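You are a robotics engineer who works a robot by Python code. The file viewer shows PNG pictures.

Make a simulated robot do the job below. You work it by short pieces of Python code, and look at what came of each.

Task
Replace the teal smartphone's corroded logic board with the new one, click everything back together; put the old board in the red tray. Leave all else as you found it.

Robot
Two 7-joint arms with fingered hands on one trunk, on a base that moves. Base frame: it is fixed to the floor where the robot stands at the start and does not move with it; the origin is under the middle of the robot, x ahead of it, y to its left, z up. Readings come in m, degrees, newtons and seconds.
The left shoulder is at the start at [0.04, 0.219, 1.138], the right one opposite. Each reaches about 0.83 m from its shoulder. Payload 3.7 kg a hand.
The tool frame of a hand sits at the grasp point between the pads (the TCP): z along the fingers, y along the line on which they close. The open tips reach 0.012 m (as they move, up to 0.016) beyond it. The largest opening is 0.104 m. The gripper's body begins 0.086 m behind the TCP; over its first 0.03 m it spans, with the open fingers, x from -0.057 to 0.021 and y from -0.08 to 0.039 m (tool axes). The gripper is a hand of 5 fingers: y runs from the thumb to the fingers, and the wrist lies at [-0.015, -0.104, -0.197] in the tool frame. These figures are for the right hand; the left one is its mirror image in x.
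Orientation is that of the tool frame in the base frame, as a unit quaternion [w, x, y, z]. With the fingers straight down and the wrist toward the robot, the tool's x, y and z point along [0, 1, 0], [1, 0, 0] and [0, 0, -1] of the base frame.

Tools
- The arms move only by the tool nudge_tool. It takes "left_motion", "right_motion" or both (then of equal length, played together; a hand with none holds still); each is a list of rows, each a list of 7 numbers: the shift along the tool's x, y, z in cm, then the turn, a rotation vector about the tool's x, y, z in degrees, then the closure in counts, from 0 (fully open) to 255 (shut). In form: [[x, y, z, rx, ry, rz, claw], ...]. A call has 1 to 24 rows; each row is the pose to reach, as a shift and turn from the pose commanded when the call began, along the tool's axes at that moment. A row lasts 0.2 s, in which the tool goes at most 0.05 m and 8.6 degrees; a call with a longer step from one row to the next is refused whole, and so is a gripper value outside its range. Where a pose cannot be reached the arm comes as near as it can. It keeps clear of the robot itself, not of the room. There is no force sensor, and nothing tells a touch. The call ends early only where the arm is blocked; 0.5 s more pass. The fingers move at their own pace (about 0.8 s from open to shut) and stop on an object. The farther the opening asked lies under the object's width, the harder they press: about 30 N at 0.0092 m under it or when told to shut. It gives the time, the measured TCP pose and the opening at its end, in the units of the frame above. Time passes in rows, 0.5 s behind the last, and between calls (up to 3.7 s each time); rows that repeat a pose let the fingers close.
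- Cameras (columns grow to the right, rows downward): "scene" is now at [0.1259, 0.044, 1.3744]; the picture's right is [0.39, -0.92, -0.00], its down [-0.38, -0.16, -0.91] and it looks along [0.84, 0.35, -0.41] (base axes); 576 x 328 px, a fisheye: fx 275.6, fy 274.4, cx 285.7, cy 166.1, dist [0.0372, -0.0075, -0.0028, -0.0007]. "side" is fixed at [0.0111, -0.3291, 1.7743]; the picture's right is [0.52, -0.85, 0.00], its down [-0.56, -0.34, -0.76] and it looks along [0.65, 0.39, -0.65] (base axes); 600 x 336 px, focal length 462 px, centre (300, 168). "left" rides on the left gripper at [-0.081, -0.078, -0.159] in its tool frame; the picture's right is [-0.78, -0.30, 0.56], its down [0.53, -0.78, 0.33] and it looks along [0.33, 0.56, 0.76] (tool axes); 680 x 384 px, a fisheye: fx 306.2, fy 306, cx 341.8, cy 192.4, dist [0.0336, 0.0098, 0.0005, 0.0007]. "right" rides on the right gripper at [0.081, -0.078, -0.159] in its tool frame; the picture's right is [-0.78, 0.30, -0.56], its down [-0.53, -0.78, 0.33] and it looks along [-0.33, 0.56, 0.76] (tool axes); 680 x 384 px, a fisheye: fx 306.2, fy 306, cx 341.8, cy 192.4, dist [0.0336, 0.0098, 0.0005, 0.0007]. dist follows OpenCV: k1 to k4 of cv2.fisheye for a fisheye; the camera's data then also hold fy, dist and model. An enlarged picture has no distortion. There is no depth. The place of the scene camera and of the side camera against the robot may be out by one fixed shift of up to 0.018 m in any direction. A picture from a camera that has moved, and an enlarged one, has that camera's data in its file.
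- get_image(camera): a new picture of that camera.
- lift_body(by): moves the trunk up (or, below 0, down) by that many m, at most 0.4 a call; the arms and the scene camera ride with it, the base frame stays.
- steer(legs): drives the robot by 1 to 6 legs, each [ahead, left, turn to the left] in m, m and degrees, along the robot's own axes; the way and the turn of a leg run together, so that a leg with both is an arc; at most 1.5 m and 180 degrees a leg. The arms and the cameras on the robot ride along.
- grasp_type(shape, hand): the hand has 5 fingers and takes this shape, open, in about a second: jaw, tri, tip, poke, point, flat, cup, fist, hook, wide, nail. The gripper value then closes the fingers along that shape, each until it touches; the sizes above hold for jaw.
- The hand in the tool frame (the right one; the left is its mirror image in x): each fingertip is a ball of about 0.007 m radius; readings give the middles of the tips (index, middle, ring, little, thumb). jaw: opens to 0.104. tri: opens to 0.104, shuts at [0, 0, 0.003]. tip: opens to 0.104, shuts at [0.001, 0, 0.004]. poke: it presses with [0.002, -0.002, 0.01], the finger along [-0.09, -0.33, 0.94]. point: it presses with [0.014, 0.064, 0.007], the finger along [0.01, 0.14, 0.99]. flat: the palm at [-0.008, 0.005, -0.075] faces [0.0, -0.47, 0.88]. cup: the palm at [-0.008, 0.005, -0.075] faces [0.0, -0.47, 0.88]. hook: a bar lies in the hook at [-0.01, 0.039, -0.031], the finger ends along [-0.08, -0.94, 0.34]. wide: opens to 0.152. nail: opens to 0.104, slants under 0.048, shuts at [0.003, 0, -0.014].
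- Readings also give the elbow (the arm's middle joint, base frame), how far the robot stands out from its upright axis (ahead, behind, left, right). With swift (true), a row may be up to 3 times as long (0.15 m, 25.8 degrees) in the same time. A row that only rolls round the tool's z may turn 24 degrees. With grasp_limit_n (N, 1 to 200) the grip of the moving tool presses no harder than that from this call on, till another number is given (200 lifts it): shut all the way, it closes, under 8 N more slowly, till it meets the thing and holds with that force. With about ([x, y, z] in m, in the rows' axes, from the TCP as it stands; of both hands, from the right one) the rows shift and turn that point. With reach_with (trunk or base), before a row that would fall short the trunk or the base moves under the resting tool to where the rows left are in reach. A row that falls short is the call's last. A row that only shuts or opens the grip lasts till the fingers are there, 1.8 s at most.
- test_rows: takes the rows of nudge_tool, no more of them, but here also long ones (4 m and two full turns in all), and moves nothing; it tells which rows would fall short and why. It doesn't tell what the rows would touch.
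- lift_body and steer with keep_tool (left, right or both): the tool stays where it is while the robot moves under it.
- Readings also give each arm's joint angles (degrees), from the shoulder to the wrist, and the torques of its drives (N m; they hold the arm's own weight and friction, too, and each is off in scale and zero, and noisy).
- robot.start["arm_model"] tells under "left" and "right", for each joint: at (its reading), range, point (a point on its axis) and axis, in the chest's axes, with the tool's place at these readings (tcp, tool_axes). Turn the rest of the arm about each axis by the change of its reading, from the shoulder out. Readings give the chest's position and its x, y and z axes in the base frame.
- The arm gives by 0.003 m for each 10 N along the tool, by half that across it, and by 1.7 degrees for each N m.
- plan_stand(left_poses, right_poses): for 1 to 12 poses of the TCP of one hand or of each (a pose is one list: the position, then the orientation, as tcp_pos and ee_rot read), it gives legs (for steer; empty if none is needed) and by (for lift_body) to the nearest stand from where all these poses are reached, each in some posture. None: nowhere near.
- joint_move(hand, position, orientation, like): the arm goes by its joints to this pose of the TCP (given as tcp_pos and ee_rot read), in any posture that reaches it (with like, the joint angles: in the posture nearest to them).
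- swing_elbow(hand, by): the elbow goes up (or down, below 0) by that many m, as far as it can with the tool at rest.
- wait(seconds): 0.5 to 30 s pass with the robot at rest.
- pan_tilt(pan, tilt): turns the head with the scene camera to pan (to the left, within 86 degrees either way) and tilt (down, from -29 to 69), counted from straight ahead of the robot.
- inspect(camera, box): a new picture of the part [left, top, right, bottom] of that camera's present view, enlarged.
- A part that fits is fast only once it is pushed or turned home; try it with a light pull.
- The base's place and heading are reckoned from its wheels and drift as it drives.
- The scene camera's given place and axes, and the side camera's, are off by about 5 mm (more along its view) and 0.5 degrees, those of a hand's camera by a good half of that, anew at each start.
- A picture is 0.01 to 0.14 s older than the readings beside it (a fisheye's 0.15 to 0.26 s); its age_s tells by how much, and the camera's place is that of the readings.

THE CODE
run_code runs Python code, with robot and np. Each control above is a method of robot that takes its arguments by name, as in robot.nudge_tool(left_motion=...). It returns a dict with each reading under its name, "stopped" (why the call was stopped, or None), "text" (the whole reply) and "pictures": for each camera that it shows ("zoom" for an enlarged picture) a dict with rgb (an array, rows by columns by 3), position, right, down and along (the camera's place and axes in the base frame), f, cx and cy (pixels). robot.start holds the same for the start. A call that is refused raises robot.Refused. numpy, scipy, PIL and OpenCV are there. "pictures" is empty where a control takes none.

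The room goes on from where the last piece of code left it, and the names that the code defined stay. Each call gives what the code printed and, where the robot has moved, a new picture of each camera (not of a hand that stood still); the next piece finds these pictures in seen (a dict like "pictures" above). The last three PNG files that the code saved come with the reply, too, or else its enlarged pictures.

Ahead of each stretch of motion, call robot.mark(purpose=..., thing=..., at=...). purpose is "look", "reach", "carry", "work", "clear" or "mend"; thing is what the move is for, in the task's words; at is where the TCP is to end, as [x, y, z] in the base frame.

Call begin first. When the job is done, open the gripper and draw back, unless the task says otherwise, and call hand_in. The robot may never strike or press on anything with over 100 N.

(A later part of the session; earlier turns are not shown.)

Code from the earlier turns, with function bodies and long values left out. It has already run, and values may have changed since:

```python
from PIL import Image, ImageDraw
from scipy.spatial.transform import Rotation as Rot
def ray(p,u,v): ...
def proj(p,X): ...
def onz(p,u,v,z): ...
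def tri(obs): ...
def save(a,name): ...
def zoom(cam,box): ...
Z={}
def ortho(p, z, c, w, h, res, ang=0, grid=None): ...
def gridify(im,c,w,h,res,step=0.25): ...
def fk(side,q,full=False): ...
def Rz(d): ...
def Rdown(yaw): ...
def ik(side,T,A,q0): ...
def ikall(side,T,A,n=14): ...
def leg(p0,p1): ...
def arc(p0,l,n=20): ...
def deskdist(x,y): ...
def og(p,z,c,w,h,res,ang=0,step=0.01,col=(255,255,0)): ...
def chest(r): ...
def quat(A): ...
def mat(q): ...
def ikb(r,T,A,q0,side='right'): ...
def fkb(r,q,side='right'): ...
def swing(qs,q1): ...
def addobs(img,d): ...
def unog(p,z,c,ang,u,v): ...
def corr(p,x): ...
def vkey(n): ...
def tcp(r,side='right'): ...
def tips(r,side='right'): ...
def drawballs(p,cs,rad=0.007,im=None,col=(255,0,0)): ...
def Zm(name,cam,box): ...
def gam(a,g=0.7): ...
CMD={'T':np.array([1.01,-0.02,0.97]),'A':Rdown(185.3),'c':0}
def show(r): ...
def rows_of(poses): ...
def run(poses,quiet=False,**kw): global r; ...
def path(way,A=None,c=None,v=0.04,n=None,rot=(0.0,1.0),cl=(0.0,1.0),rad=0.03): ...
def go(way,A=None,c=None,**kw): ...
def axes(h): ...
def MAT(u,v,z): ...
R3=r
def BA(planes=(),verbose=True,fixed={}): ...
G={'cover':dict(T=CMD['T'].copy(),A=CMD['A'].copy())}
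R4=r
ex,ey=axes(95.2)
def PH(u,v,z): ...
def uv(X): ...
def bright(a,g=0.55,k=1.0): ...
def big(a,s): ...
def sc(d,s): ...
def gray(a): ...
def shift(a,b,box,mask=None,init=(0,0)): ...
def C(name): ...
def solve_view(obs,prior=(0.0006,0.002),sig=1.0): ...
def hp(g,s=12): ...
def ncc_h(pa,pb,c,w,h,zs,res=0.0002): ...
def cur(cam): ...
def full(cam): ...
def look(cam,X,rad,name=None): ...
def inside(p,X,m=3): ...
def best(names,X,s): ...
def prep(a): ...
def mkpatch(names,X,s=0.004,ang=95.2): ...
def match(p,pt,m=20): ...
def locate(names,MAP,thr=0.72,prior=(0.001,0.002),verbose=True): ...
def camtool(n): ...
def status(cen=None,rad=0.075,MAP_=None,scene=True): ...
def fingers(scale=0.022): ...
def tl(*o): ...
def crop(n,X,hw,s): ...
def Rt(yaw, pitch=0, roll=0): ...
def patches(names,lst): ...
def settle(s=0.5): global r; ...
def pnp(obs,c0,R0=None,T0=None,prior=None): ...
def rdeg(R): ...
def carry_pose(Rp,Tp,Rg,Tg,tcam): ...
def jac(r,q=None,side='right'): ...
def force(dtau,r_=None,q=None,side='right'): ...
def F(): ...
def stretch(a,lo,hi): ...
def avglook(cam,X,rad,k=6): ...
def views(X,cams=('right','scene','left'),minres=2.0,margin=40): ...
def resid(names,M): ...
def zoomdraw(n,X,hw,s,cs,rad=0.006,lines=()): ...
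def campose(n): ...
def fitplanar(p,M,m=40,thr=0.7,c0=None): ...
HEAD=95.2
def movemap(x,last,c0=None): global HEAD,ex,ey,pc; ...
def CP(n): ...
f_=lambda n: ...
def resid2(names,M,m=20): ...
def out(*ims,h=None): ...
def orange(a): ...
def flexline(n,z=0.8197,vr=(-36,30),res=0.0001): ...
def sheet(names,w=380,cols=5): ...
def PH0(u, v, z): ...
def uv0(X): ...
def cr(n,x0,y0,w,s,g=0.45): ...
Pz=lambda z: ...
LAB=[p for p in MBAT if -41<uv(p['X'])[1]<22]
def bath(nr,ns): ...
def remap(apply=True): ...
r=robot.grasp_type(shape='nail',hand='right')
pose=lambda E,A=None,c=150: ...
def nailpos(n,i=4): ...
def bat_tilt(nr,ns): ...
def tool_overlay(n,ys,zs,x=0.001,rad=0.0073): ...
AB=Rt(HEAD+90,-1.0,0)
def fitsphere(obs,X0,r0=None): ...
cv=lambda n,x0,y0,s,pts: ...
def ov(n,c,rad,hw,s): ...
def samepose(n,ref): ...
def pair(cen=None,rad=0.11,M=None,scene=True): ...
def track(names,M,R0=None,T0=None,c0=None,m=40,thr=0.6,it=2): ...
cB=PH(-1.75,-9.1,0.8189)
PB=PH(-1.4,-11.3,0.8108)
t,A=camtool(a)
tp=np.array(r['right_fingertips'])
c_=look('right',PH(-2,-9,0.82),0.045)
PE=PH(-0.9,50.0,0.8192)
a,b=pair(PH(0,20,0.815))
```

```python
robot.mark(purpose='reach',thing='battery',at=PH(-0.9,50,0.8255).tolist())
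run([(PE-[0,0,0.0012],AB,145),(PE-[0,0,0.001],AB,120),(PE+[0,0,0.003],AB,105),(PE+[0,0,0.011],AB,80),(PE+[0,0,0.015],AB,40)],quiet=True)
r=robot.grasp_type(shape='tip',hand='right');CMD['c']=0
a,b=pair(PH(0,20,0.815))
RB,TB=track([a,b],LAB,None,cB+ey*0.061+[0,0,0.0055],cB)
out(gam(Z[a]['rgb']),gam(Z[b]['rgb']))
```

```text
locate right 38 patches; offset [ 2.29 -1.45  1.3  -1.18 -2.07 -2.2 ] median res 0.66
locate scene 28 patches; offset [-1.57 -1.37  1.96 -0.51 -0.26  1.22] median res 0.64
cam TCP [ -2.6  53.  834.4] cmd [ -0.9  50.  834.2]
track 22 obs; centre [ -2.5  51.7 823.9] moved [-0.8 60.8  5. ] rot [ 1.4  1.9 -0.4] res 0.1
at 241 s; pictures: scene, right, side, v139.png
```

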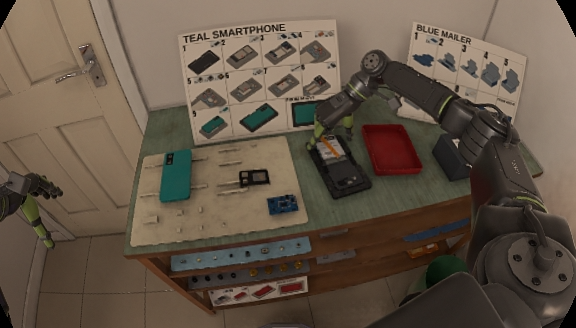

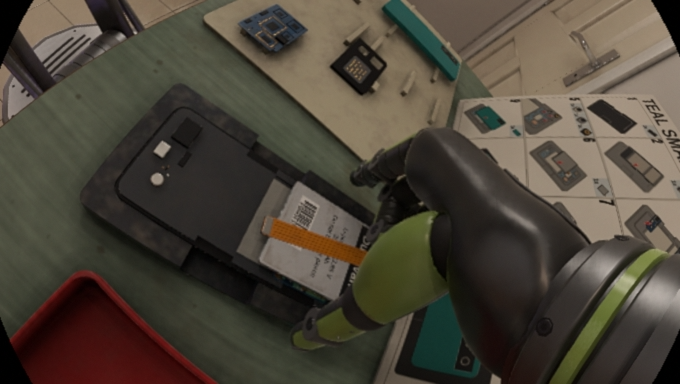

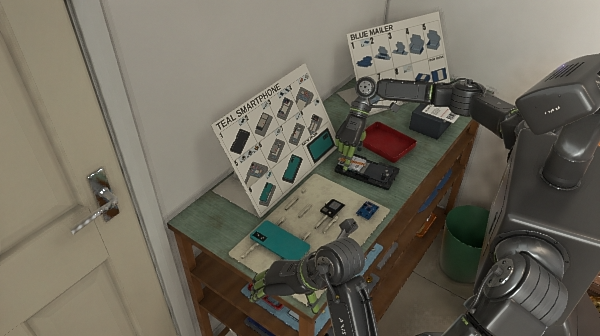

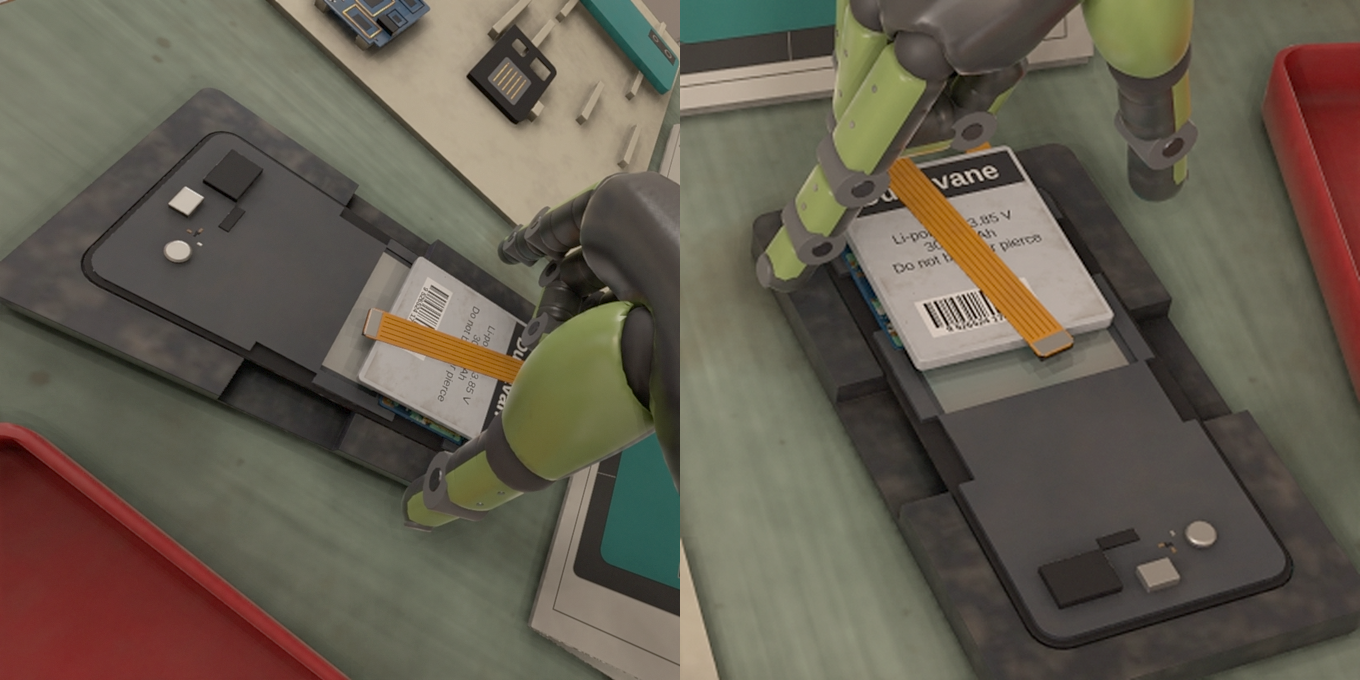

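```python
AB2=Rt(HEAD+90-0.3,-2.0,0)
Q=lambda z:PH(-1.5,49.1,z)
run([(Q(0.8335),AB2,45),(Q(0.8305),AB2,85),(Q(0.827),AB2,85),(Q(0.8252),AB2,85),(Q(0.8252),AB2,85),(Q(0.8252),AB2,150),(Q(0.8252),AB2,150),(Q(0.8252),AB2,150)],grasp_limit_n=12)
F()
robot.mark(purpose='carry',thing='battery',at=Q(0.834).tolist())
run([(Q(0.828),AB2,150),(Q(0.834),AB2,150),(Q(0.834),AB2,150)])
a,b=pair(PH(0,20,0.815))
RB,TB=track([a,b],LAB,RB,TB+[0,0,0.008],cB)
out(gam(Z[a]['rgb']),gam(Z[b]['rgb']))
```

```text
t 245.3 stop None tcp [1.0598 0.1211 0.8259] err mm [-1.1  0.9  0.7] deg [-0.27 -0.06  0.1 ] w 0.0536 
  tips [-0.0007, 0.0333, 0.0048] [-0.0092, -0.0043, -0.0553] [0.0002, -0.0357, 0.0035] 
  q [63.5, 53.3, -66.6, 63.4, 114.5, -78.8, -84.6] tau [10.64, 5.36, 5.66, 1.58, 0.34, 0.01, -0.04] chest [0.7896, -0.4241, 1.1361]
  F [ 0.  -0.2 -1.3]
t 246.4 stop None tcp [1.0595 0.1206 0.8334] err mm [-1.4  0.4 -0.6] deg [-0.19  0.18  0.18] w 0.0443 
  tips [-0.0002, 0.0274, 0.0042] [-0.0088, -0.0021, -0.0586] [-0.0005, -0.0338, 0.0031] 
  q [64.1, 53.6, -66.3, 64.0, 114.5, -79.5, -83.9] tau [11.34, 5.77, 6.56, 2.24, 0.63, 0.08, -0.03] chest [0.7898, -0.4238, 1.1361]
locate right 35 patches; offset [ 1.9  -2.43 -0.02 -0.8  -0.04 -1.97] median res 0.65
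locate scene 30 patches; offset [-1.61 -1.55  1.4  -0.96 -0.46  1.04] median res 0.59
cam TCP [ -3.4  51.8 834. ] cmd [ -1.5  49.1 834. ]
track 18 obs; centre [  2.8  51.9 828.3] moved [ 4.5 61.   9.4] rot [5.7 9.2 0.5] res 0.1
at 248 s; pictures: scene, right, side, v140.png
```

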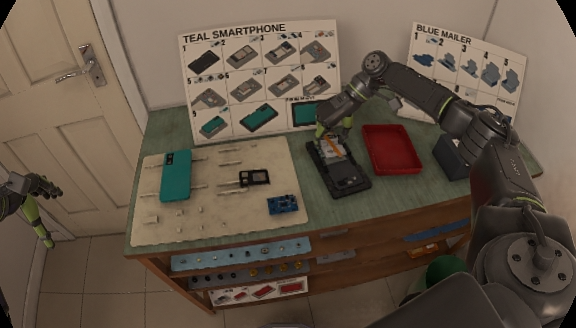

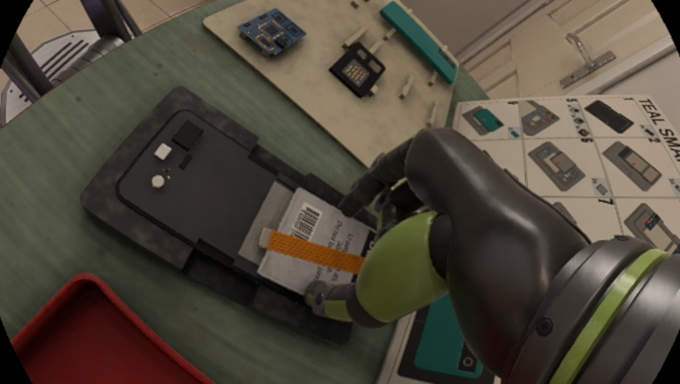

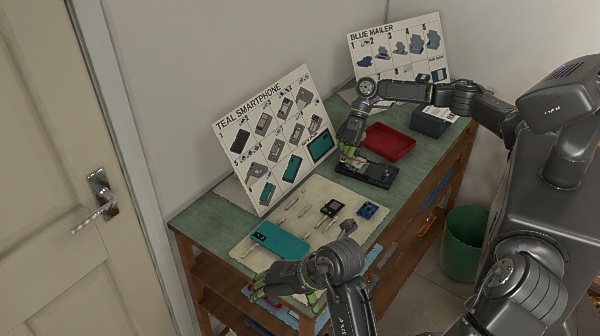

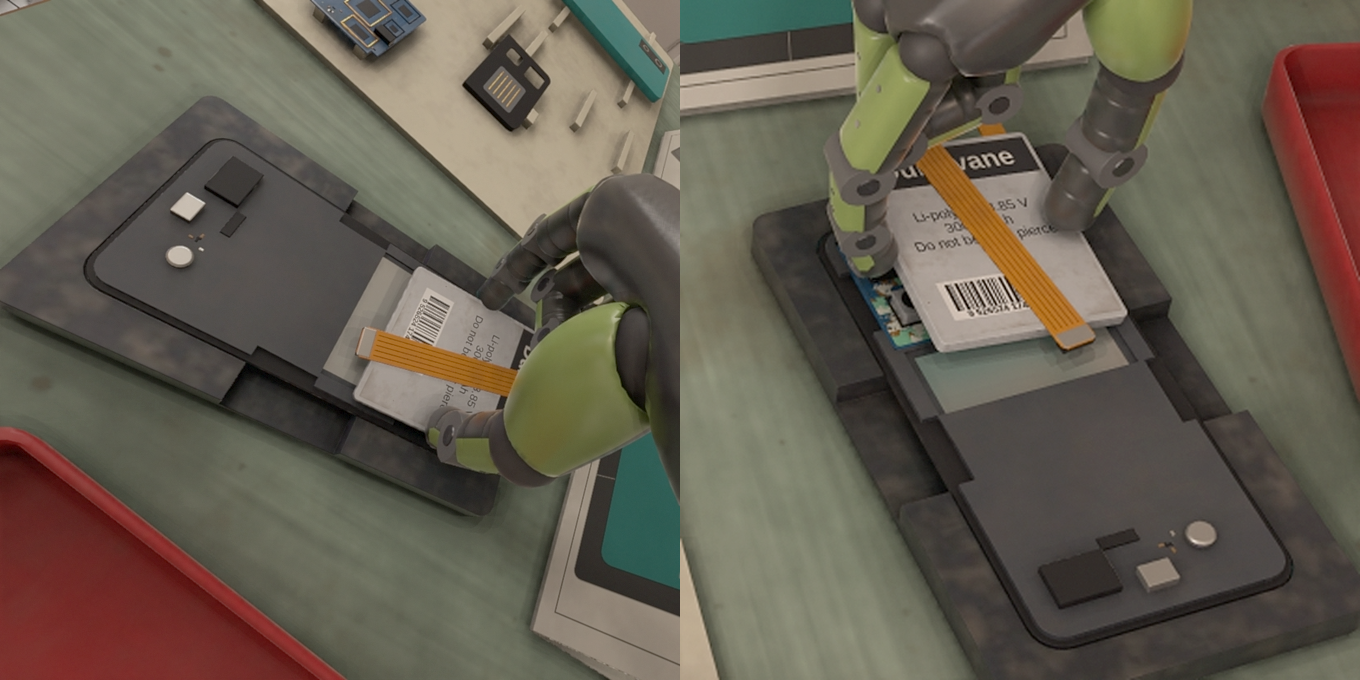

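```python
print(R4['right_fingertips'],R3['right_fingertips'])
robot.mark(purpose='mend',thing='battery',at=Q(0.836).tolist())
th=np.array([0,-0.034,0.003]);Xt=CMD['T']+CMD['A']@th
A1=Rt(HEAD+90-0.3,1.0,0);A2=Rt(HEAD+90-0.3,4.0,0)
run([(Xt-A1@th,A1,150),(Xt-A2@th-[0,0,0.0005],A2,150),(Xt-A2@th-[0,0,0.0005],A2,80),(Q(0.834),A1,40),(Q(0.836),Rt(HEAD+90,-2.8,0),20)],quiet=True)
r=robot.grasp_type(shape='tri',hand='right');CMD['c']=0;show(r)
a,b=pair(PH(0,20,0.815))
RB,TB=track([a,b],LAB,Rot.from_rotvec(np.radians(1.5)*ex+np.radians(2.5)*ey).as_matrix(),PH(2,52,0.8237),cB)
out(gam(Z[a]['rgb']),gam(Z[b]['rgb']))
```

```text
[[0.0085, 0.0414, 0.004], [-0.0092, 0.0403, 0.0039], [-0.025, -0.0072, -0.0601], [-0.0355, -0.0069, -0.0646], [0.0006, -0.043, 0.0034]] [[0.009, 0.0521, 0.0041], [-0.0084, 0.0522, 0.0038], [-0.0252, -0.0072, -0.0565], [-0.0367, -0.0081, -0.0624], [0.0004, -0.0531, 0.0038]]
t 250.7 stop None tcp [1.0592 0.1203 0.8356] err mm [-1.7  0.1 -0.4] deg [0.   0.04 0.2 ] w 0.0934 
  tips [0.0079, 0.0547, 0.0043] [-0.009, 0.0517, 0.0037] [0.0002, -0.0589, 0.0015] 
  q [63.8, 53.7, -65.3, 63.9, 114.7, -80.0, -84.4] tau [11.62, 5.28, 6.36, 1.91, 0.6, 0.03, -0.02] chest [0.7898, -0.4238, 1.1361]
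locate right 40 patches; offset [ 2.76 -0.67  1.6  -0.68 -1.77 -2.11] median res 0.66
locate scene 22 patches; offset [-0.67 -1.11  0.73 -0.18 -2.17  0.81] median res 0.58
cam TCP [ -3.7  51.9 836.4] cmd [ -1.5  49.1 836. ]
track 19 obs; centre [  4.4  52.5 823.7] moved [ 6.1 61.6  4.8] rot [1.4 1.8 1. ] res 0.1
at 255 s; pictures: scene, right, side, v141.png
```

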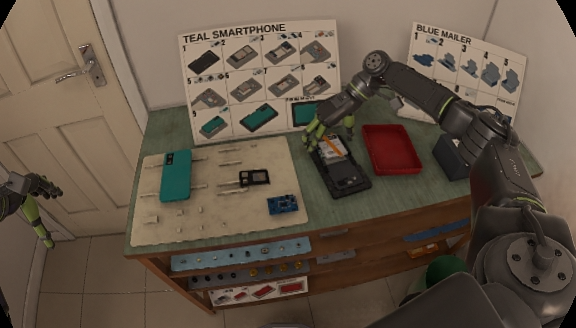

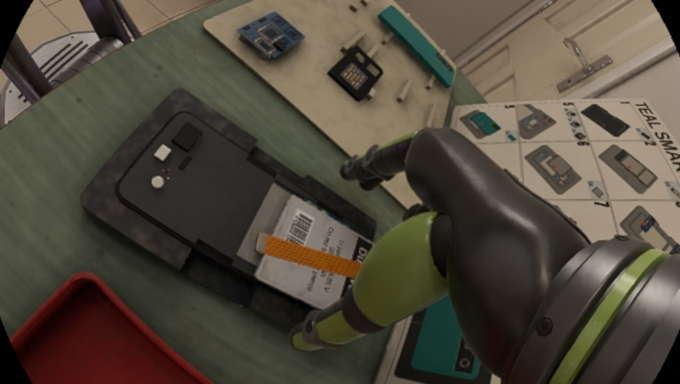

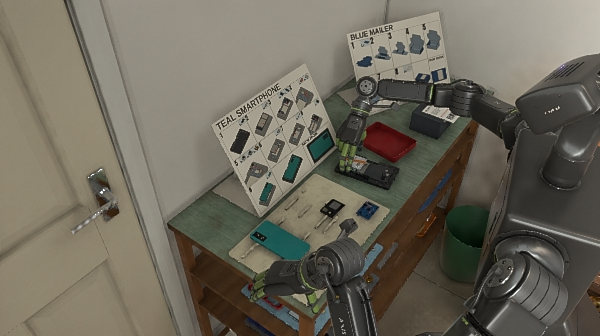

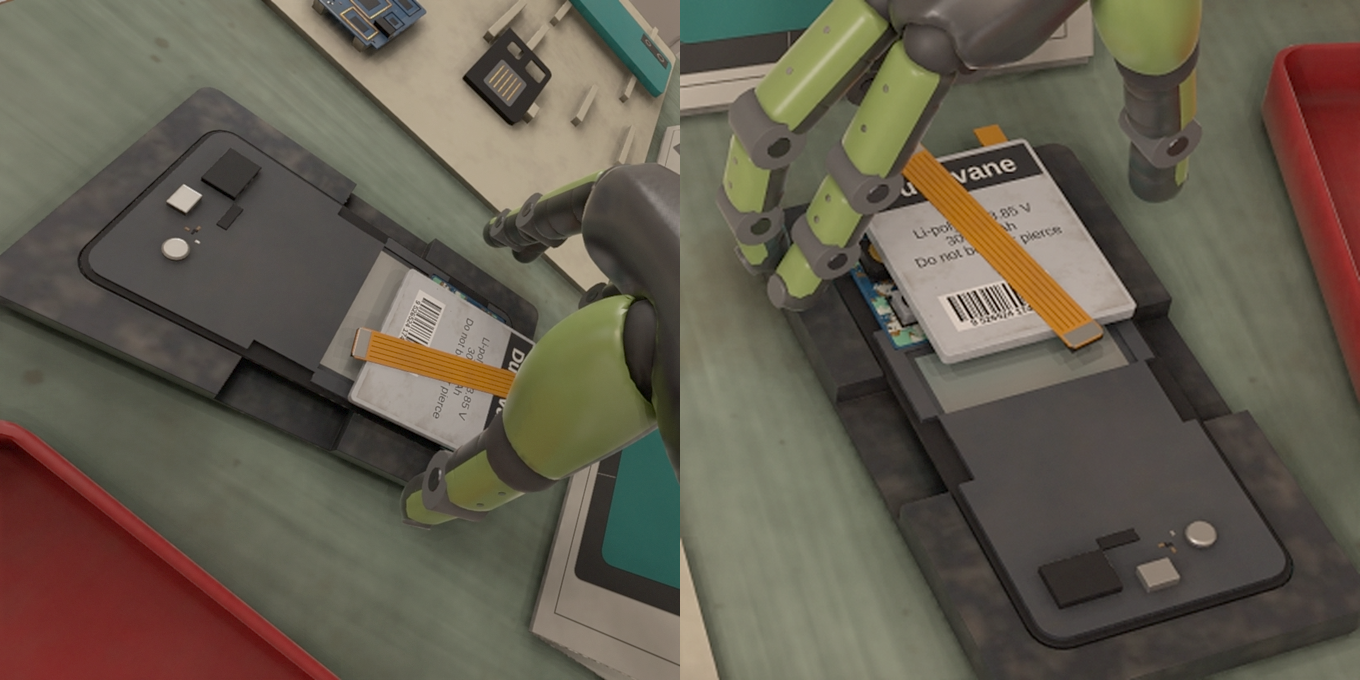

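```python
Xb=lambda u,v,dz=0:RB@(PH(u,v,0.8189+dz/1000)-cB)+TB
c1=avglook('right',Xb(20,-42),0.016,3);c2=avglook('scene',Xb(-10,-40),0.04,3)
def wire(n,s,levels=(0,-2,-4,-6)):
    p=dict(C(n));im=Image.fromarray(big(bright(p['rgb'],0.55),s));d=ImageDraw.Draw(im)
    for dz,col in zip(levels,[(255,0,0),(0,255,0),(0,128,255),(255,0,255)]):
        for seg in ([(-31.9,-30),(-31.9,-36)],[(28.4,-30),(28.4,-36)],[(-25,-45.2),(-19,-45.2)],[(22,-45.2),(18,-45.2)]):
            q=proj(p,np.array([Xb(u,v,dz) for u,v in seg]))*s+(s-1)/2;d.line([tuple(x) for x in q],fill=col)
    return np.array(im)
out(wire(c1,1.3),wire(c2,3)[400:1284,200:1200])
```

```text
at 259 s; pictures: v142.png
```

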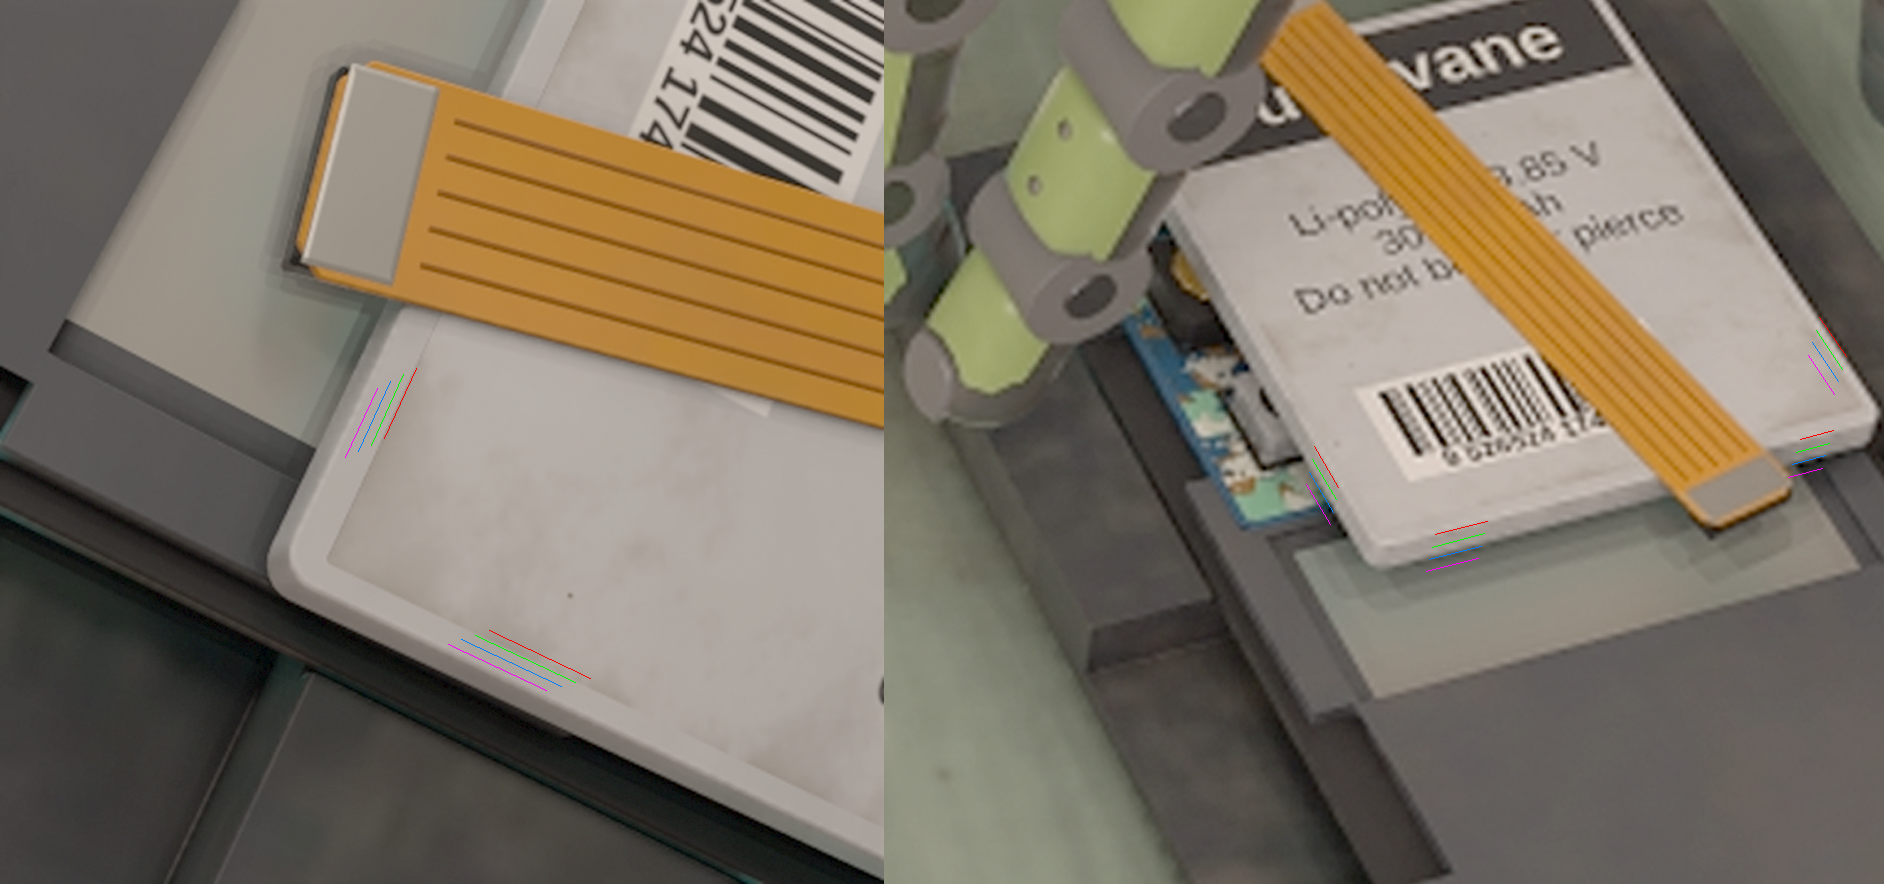

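```python
AB2=Rt(HEAD+90+0.5,-2.8,0)
Q=lambda z:PH(-1.4,49.4,z)
robot.mark(purpose='reach',thing='battery',at=Q(0.8225).tolist())
run([(Q(0.8335),AB2,48),(Q(0.829),AB2,48),(Q(0.8255),AB2,48),(Q(0.8252),AB2,62),(Q(0.825),AB2,78),(Q(0.8245),AB2,94),(Q(0.8232),AB2,108),(Q(0.8222),AB2,108),(Q(0.8222),AB2,150),(Q(0.8222),AB2,150)],grasp_limit_n=10)
F();print(r['right_fingertips'])
a,b=pair(PH(0,20,0.815))
RB,TB=track([a,b],LAB,RB,PH(-2,52,0.8238),cB)
t,A=camtool(a);tp=np.array(r['right_fingertips']);print([uv(t+A@tp[i]) for i in(0,1,4)])
out(gam(Z[a]['rgb']),gam(Z[b]['rgb']))
```

```text
t 281.6 stop None tcp [1.061  0.1208 0.825 ] err mm [0.  0.3 2.8] deg [ 0.28 -0.52  0.18] w 0.0886 
  tips [0.0077, 0.0488, 0.0063] [-0.009, 0.0482, 0.0043] [-0.001, -0.0479, 0.0045] 
  q [62.9, 52.8, -65.3, 62.6, 114.0, -79.7, -85.9] tau [9.02, 3.44, 4.56, 2.35, 0.68, 0.04, -0.03] chest [0.791, -0.4229, 1.1363]
  F [-3.7 -0.5 -4.7]
[[0.0077, 0.0488, 0.0063], [-0.009, 0.0482, 0.0043], [-0.0251, -0.0054, -0.0612], [-0.0369, -0.0069, -0.0657], [-0.001, -0.0479, 0.0045]]
locate right 37 patches; offset [ 1.34 -1.23  2.2  -0.02 -1.86 -2.88] median res 0.57
locate scene 20 patches; offset [-0.78 -1.66  1.62 -0.64 -1.87  1.07] median res 0.57
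cam TCP [ -3.   52.1 824.9] cmd [ -1.4  49.4 822.2]
track: too few 1
[array([-51.9,  43.8, 820.4]), array([-51.4,  60.5, 822.4]), array([ 44.7,  53.7, 818.7])]
at 285 s; pictures: scene, right, side, v143.png
```

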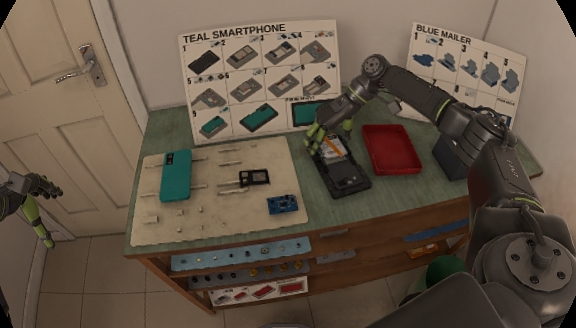

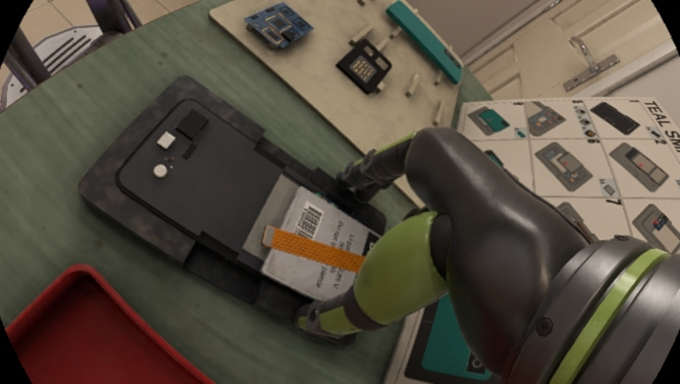

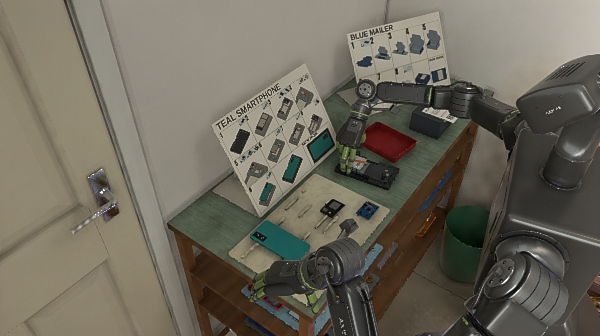

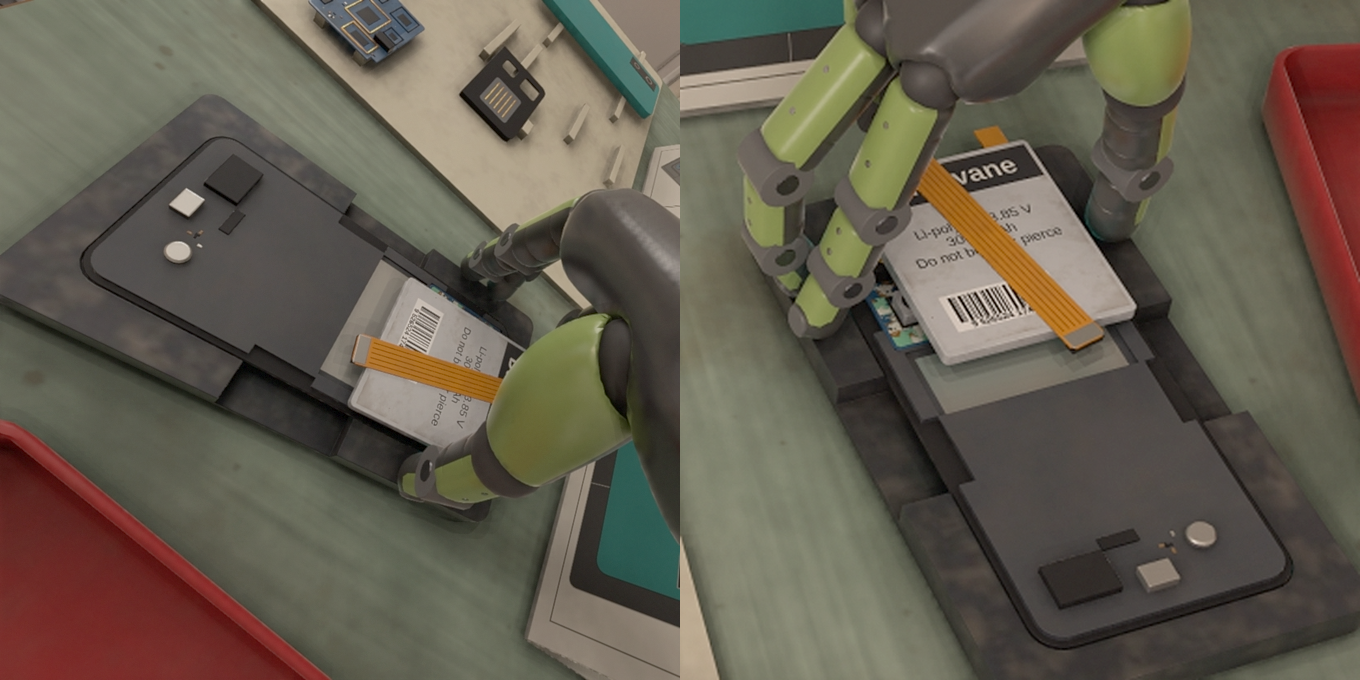

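```python
robot.mark(purpose='mend',thing='battery',at=PH(5.5,49.8,0.823).tolist())
run([(Q(0.824),AB2,36),(Q(0.829),AB2,30),(PH(2,49.4,0.836),AB2,20)],quiet=True)
r=robot.grasp_type(shape='nail',hand='right');CMD['c']=0
AN=Rt(HEAD+90+1.2,-3.2,0)
go([PH(5.6,49.7,0.836),PH(5.6,49.7,0.8235)],AN,120,n=6,cl=(0,0.5),rot=(0,0.6),rad=0.002,grasp_limit_n=3.5)
settle()
a,b=pair(PH(0,20,0.815))
RB,TB=track([a,b],LAB,RB,PH(4.4,52.5,0.8237),cB)
t,A=camtool(a);tp=np.array(r['right_fingertips']);c=[t+A@tp[i] for i in(0,4)];print([uv(x) for x in c],'mid-centre',uv((c[0]+c[1])/2)-uv(TB))
tm=t+A@np.array([0,-0.0008,-0.0095]);print('nominal mid - centre',uv(tm)-uv(TB))
tg,Ag=G['bat']['cam'];print('good grip',uv(tg+Ag@np.array([0,-0.0008,-0.0095]))-np.array([-2.0,-9.4,818.9]))
out(gam(Z[a]['rgb']),gam(Z[b]['rgb']))
```

```text
t 290.3 stop None tcp [1.0671 0.121  0.8242] err mm [-0.9 -0.2  0.7] deg [0.12 0.05 0.06] w 0.0567 
  tips [0.0012, 0.0337, -0.0086] [-0.0095, -0.004, -0.0479] [-0.0004, -0.034, -0.0083] 
  q [62.3, 52.6, -64.3, 60.6, 114.7, -81.1, -88.2] tau [11.27, 5.75, 5.98, 2.0, 0.56, 0.06, -0.03] chest [0.7906, -0.4221, 1.1365]
t 290.8 stop None tcp [1.067  0.121  0.8238] err mm [-1.  -0.2  0.3] deg [0.12 0.05 0.06] w 0.055 
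  tips [0.0004, 0.034, -0.0086] [-0.0088, -0.0048, -0.0475] [0.0003, -0.0355, -0.0096] 
  q [62.2, 52.6, -64.3, 60.6, 114.7, -81.1, -88.2] tau [11.78, 4.94, 5.93, 2.2, 0.6, -0.05, -0.01] chest [0.7905, -0.4221, 1.1365]
locate right 32 patches; offset [ 2.07 -0.76  1.15 -0.67 -1.72 -1.74] median res 0.68
locate scene 27 patches; offset [-0.91 -1.61  1.41 -0.83 -1.6   0.97] median res 0.59
cam TCP [  3.6  51.9 822.9] cmd [  5.6  49.7 823.5]
track 20 obs; centre [  4.4  52.2 823.7] moved [ 6.1 61.3  4.8] rot [1.4 1.9 1.1] res 0.1
[array([-29.8,  50.7, 833.3]), array([ 39.6,  52.3, 830.6])] mid-centre [ 0.5 -0.7  8.3]
nominal mid - centre [ 0.5 -0.3  8.7]
good grip [-0.1  1.2  3.1]
at 291 s; pictures: scene, right, side, v144.png
```

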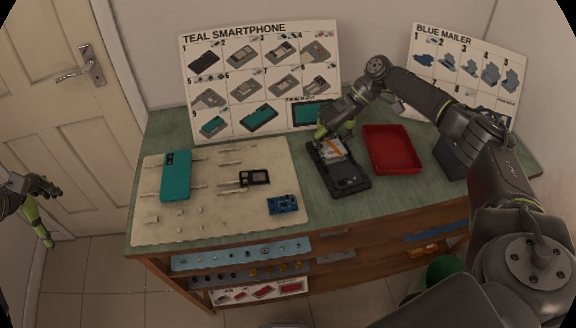

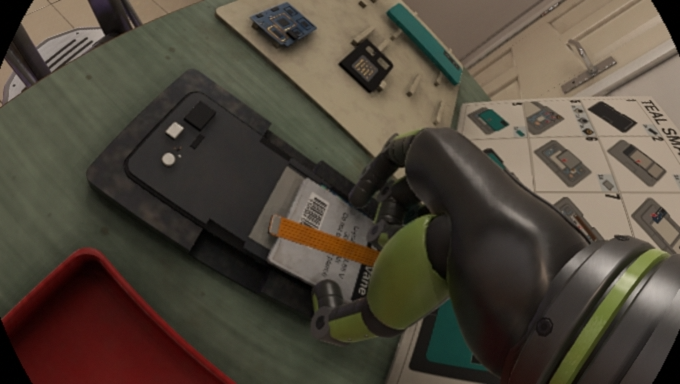

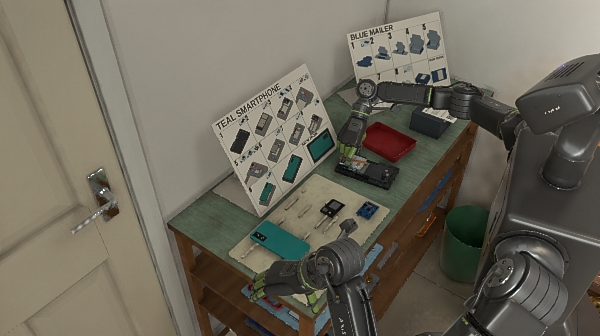

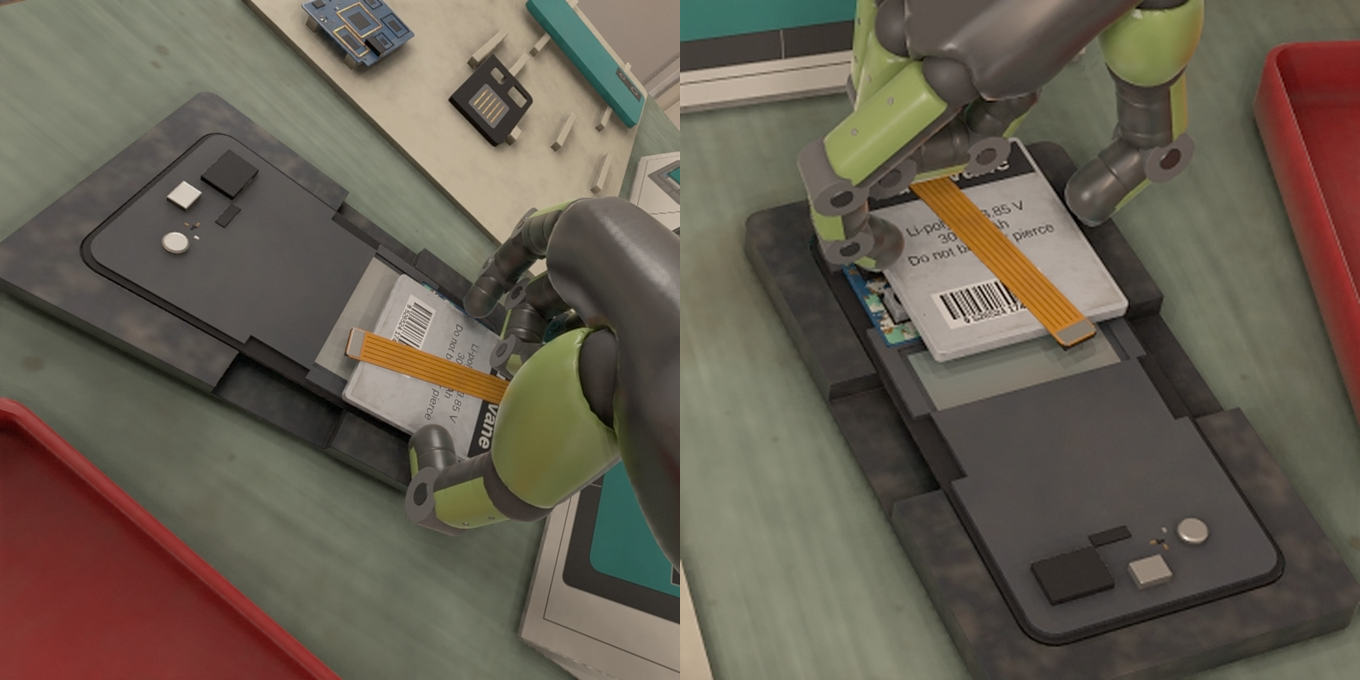

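```python
import inspect as _i
print(CMD)
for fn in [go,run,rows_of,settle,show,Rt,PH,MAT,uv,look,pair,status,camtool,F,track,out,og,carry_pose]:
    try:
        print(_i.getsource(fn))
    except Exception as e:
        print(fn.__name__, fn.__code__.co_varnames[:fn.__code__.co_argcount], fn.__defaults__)
print(list(G.keys()))
```

```text
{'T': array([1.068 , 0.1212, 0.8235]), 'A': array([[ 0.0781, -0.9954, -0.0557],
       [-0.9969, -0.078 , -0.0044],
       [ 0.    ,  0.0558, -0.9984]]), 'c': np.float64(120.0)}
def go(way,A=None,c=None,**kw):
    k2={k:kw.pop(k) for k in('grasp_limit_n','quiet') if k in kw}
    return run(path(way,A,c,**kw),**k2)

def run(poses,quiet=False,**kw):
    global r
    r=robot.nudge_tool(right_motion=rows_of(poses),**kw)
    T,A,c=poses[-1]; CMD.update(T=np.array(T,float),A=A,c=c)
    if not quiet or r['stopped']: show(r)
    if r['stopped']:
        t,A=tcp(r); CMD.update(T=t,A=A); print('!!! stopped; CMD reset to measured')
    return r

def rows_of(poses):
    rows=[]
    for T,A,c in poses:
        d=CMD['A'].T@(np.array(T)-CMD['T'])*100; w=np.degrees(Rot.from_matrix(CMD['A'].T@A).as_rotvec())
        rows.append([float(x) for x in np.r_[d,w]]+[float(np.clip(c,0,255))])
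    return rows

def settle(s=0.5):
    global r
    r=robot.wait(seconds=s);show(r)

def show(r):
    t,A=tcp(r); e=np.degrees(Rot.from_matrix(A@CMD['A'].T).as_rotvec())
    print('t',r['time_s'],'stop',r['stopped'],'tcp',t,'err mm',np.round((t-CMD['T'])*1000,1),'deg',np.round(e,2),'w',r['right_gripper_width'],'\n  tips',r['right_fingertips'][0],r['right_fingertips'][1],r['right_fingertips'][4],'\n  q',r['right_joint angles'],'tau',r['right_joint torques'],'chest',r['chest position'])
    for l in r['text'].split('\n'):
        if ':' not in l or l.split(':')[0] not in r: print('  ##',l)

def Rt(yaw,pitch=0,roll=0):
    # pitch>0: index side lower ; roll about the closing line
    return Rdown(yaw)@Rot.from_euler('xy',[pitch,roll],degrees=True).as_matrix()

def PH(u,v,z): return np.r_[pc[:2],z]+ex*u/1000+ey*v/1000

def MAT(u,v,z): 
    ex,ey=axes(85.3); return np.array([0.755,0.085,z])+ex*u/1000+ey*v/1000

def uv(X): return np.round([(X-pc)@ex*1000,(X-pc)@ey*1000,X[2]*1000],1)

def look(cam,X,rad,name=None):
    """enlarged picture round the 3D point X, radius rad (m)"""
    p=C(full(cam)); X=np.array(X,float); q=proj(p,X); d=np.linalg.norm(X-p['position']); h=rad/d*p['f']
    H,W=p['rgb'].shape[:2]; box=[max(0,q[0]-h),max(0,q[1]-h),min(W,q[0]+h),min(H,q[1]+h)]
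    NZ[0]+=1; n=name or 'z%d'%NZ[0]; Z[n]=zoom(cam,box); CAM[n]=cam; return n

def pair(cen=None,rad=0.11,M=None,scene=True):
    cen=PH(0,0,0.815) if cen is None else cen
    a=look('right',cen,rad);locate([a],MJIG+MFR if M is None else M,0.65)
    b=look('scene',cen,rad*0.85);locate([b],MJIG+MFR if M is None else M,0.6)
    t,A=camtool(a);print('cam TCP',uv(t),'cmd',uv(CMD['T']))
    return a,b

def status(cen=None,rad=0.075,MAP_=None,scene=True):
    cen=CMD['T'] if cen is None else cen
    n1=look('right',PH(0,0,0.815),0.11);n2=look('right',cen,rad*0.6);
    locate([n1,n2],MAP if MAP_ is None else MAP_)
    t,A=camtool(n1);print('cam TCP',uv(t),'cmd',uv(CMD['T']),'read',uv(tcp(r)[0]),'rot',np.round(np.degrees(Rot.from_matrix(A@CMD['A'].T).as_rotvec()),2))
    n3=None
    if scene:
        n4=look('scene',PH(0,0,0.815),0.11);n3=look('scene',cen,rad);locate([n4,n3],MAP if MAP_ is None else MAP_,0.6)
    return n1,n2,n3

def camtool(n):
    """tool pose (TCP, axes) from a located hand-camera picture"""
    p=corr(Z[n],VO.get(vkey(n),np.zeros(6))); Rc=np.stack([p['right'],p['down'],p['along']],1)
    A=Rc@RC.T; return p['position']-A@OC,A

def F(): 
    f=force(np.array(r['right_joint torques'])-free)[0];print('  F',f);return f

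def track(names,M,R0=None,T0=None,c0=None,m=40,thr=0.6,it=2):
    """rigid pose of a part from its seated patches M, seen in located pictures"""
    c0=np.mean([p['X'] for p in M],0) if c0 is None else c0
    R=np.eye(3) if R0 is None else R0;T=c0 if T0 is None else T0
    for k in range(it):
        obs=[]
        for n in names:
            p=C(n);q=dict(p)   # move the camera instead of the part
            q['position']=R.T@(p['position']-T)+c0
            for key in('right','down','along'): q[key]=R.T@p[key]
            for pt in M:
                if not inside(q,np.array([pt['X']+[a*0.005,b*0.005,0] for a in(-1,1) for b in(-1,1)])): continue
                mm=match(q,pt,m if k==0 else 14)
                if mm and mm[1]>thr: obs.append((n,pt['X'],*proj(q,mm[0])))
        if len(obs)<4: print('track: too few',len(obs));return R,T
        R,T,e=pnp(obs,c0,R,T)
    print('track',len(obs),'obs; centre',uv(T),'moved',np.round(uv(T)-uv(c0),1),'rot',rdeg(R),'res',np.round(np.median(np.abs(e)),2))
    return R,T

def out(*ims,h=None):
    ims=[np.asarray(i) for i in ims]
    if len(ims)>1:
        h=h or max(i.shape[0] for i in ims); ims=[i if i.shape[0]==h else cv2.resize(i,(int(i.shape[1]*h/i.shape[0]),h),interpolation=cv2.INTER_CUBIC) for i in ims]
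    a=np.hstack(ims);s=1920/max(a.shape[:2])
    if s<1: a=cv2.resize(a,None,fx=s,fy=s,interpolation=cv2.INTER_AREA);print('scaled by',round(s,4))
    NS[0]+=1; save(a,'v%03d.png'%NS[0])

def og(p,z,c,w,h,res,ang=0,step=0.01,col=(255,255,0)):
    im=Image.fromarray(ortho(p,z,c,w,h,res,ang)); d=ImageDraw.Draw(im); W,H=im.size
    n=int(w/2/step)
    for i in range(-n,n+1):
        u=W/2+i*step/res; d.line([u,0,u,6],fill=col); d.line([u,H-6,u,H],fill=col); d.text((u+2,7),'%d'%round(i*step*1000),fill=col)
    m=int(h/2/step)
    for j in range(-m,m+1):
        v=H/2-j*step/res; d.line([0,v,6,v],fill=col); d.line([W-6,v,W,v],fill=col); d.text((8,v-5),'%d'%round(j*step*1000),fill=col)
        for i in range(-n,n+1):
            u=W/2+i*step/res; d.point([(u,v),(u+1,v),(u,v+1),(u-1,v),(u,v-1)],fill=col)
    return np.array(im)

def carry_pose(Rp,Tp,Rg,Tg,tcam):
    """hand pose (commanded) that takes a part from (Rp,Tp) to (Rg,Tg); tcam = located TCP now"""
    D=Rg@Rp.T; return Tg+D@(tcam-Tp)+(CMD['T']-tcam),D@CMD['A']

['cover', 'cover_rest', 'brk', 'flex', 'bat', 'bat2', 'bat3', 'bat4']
at 291 s; pictures: none, as the robot has not moved
```

```python
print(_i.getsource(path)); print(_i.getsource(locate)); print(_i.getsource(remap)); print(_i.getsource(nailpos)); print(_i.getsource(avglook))
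print({k:(v if not isinstance(v,dict) else {a:(np.round(b,4) if not isinstance(b,str) else b) for a,b in v.items()}) for k,v in G.items() if k in('bat','bat4','cover_rest')})
a,b=pair(PH(0,30,0.82),0.11)
c=look('side',PH(0,30,0.82),0.12)
out(Z[a]['rgb'],Z[b]['rgb'],Z[c]['rgb'])
print(uv(TB),rdeg(RB))
```

```text
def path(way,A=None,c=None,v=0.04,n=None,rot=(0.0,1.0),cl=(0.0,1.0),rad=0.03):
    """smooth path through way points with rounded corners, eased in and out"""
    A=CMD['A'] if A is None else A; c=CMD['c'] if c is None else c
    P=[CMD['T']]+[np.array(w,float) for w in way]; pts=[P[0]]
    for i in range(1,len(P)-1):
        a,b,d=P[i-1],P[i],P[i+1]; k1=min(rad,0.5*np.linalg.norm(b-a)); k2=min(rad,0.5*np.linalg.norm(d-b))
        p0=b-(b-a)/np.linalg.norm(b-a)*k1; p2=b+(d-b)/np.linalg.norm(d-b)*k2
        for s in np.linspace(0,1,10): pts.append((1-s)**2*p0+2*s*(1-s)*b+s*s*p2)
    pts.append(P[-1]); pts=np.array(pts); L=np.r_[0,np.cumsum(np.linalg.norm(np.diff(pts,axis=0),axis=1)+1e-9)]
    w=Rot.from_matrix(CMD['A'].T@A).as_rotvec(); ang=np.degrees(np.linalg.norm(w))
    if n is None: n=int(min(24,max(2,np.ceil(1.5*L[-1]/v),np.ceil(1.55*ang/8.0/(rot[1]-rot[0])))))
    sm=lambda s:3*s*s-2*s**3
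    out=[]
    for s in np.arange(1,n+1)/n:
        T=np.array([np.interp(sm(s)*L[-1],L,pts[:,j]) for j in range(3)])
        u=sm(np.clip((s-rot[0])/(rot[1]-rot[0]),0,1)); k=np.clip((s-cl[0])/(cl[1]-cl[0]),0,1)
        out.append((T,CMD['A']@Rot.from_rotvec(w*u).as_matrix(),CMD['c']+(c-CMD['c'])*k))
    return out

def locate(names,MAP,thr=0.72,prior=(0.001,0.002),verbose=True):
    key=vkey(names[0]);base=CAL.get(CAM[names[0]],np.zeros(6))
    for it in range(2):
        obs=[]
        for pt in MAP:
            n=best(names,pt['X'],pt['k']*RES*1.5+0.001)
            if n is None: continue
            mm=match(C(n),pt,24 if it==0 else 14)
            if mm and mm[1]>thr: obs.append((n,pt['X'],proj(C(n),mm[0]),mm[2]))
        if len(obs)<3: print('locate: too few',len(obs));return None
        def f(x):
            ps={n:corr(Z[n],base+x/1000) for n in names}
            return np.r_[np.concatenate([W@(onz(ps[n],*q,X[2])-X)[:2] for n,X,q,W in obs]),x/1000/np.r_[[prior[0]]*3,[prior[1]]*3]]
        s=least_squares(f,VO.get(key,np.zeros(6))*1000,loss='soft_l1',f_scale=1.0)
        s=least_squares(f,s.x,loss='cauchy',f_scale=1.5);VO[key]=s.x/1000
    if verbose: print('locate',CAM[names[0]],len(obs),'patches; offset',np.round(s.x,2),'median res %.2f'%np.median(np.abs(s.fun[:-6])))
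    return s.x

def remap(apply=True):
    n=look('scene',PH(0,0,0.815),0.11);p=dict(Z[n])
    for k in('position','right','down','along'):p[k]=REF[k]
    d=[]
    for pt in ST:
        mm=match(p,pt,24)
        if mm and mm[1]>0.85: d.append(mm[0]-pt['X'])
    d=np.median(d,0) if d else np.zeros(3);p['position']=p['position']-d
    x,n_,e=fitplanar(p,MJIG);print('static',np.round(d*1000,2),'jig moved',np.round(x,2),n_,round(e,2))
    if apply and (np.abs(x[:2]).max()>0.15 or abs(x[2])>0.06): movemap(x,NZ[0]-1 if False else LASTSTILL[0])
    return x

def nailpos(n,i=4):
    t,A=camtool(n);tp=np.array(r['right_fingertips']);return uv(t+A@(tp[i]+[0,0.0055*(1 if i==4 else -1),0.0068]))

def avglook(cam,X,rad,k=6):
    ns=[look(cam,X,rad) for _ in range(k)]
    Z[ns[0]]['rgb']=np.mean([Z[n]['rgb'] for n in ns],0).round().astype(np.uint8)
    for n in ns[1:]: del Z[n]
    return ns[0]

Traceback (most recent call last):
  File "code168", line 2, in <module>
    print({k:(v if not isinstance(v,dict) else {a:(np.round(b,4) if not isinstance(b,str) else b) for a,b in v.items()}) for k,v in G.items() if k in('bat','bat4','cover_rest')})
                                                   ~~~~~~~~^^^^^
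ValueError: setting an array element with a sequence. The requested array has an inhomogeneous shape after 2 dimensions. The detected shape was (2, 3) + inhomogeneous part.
at 291 s; pictures: none, as the robot has not moved
```

```python
for k in('bat','cover_rest','cover'): print(k,G[k])
a,b=pair(PH(0,30,0.82),0.11)
c=look('side',PH(0,30,0.82),0.12)
out(Z[a]['rgb'],Z[b]['rgb'],Z[c]['rgb'])
print(uv(TB),rdeg(RB))
```

```text
bat {'T': array([1.0645, 0.0599, 0.8108]), 'A': array([[ 0.0573, -0.9982, -0.0174],
       [-0.9984, -0.0572, -0.001 ],
       [ 0.    ,  0.0175, -0.9998]]), 'cam': (array([1.0627, 0.0629, 0.8125]), array([[ 0.0527, -0.9985, -0.0142],
       [-0.9986, -0.0528,  0.0025],
       [-0.0033,  0.0141, -0.9999]])), 'img': ('z479', 'z481'), 'pre': 120, 'c': 145, 'lim': 3.5}
cover_rest {'T': array([0.6683, 0.1408, 0.8212]), 'A': array([[-0.0837, -0.9965,  0.    ],
       [-0.9965,  0.0837,  0.    ],
       [ 0.    ,  0.    , -1.    ]])}
cover {'T': array([1.0642, 0.0748, 0.822 ]), 'A': array([[ 0.0924, -0.9957,  0.    ],
       [-0.9957, -0.0924,  0.    ],
       [ 0.    ,  0.    , -1.    ]])}
locate right 32 patches; offset [ 1.94 -0.68  1.13 -0.33 -1.13 -1.55] median res 0.67
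locate scene 22 patches; offset [-1.69 -0.73  1.5   0.33 -0.4   0.8 ] median res 0.51
cam TCP [  3.7  51.8 822.9] cmd [  5.6  49.7 823.5]
scaled by 0.7459
[  4.4  52.2 823.7] [1.4 1.9 1.1]
at 291 s; pictures: v145.png
```

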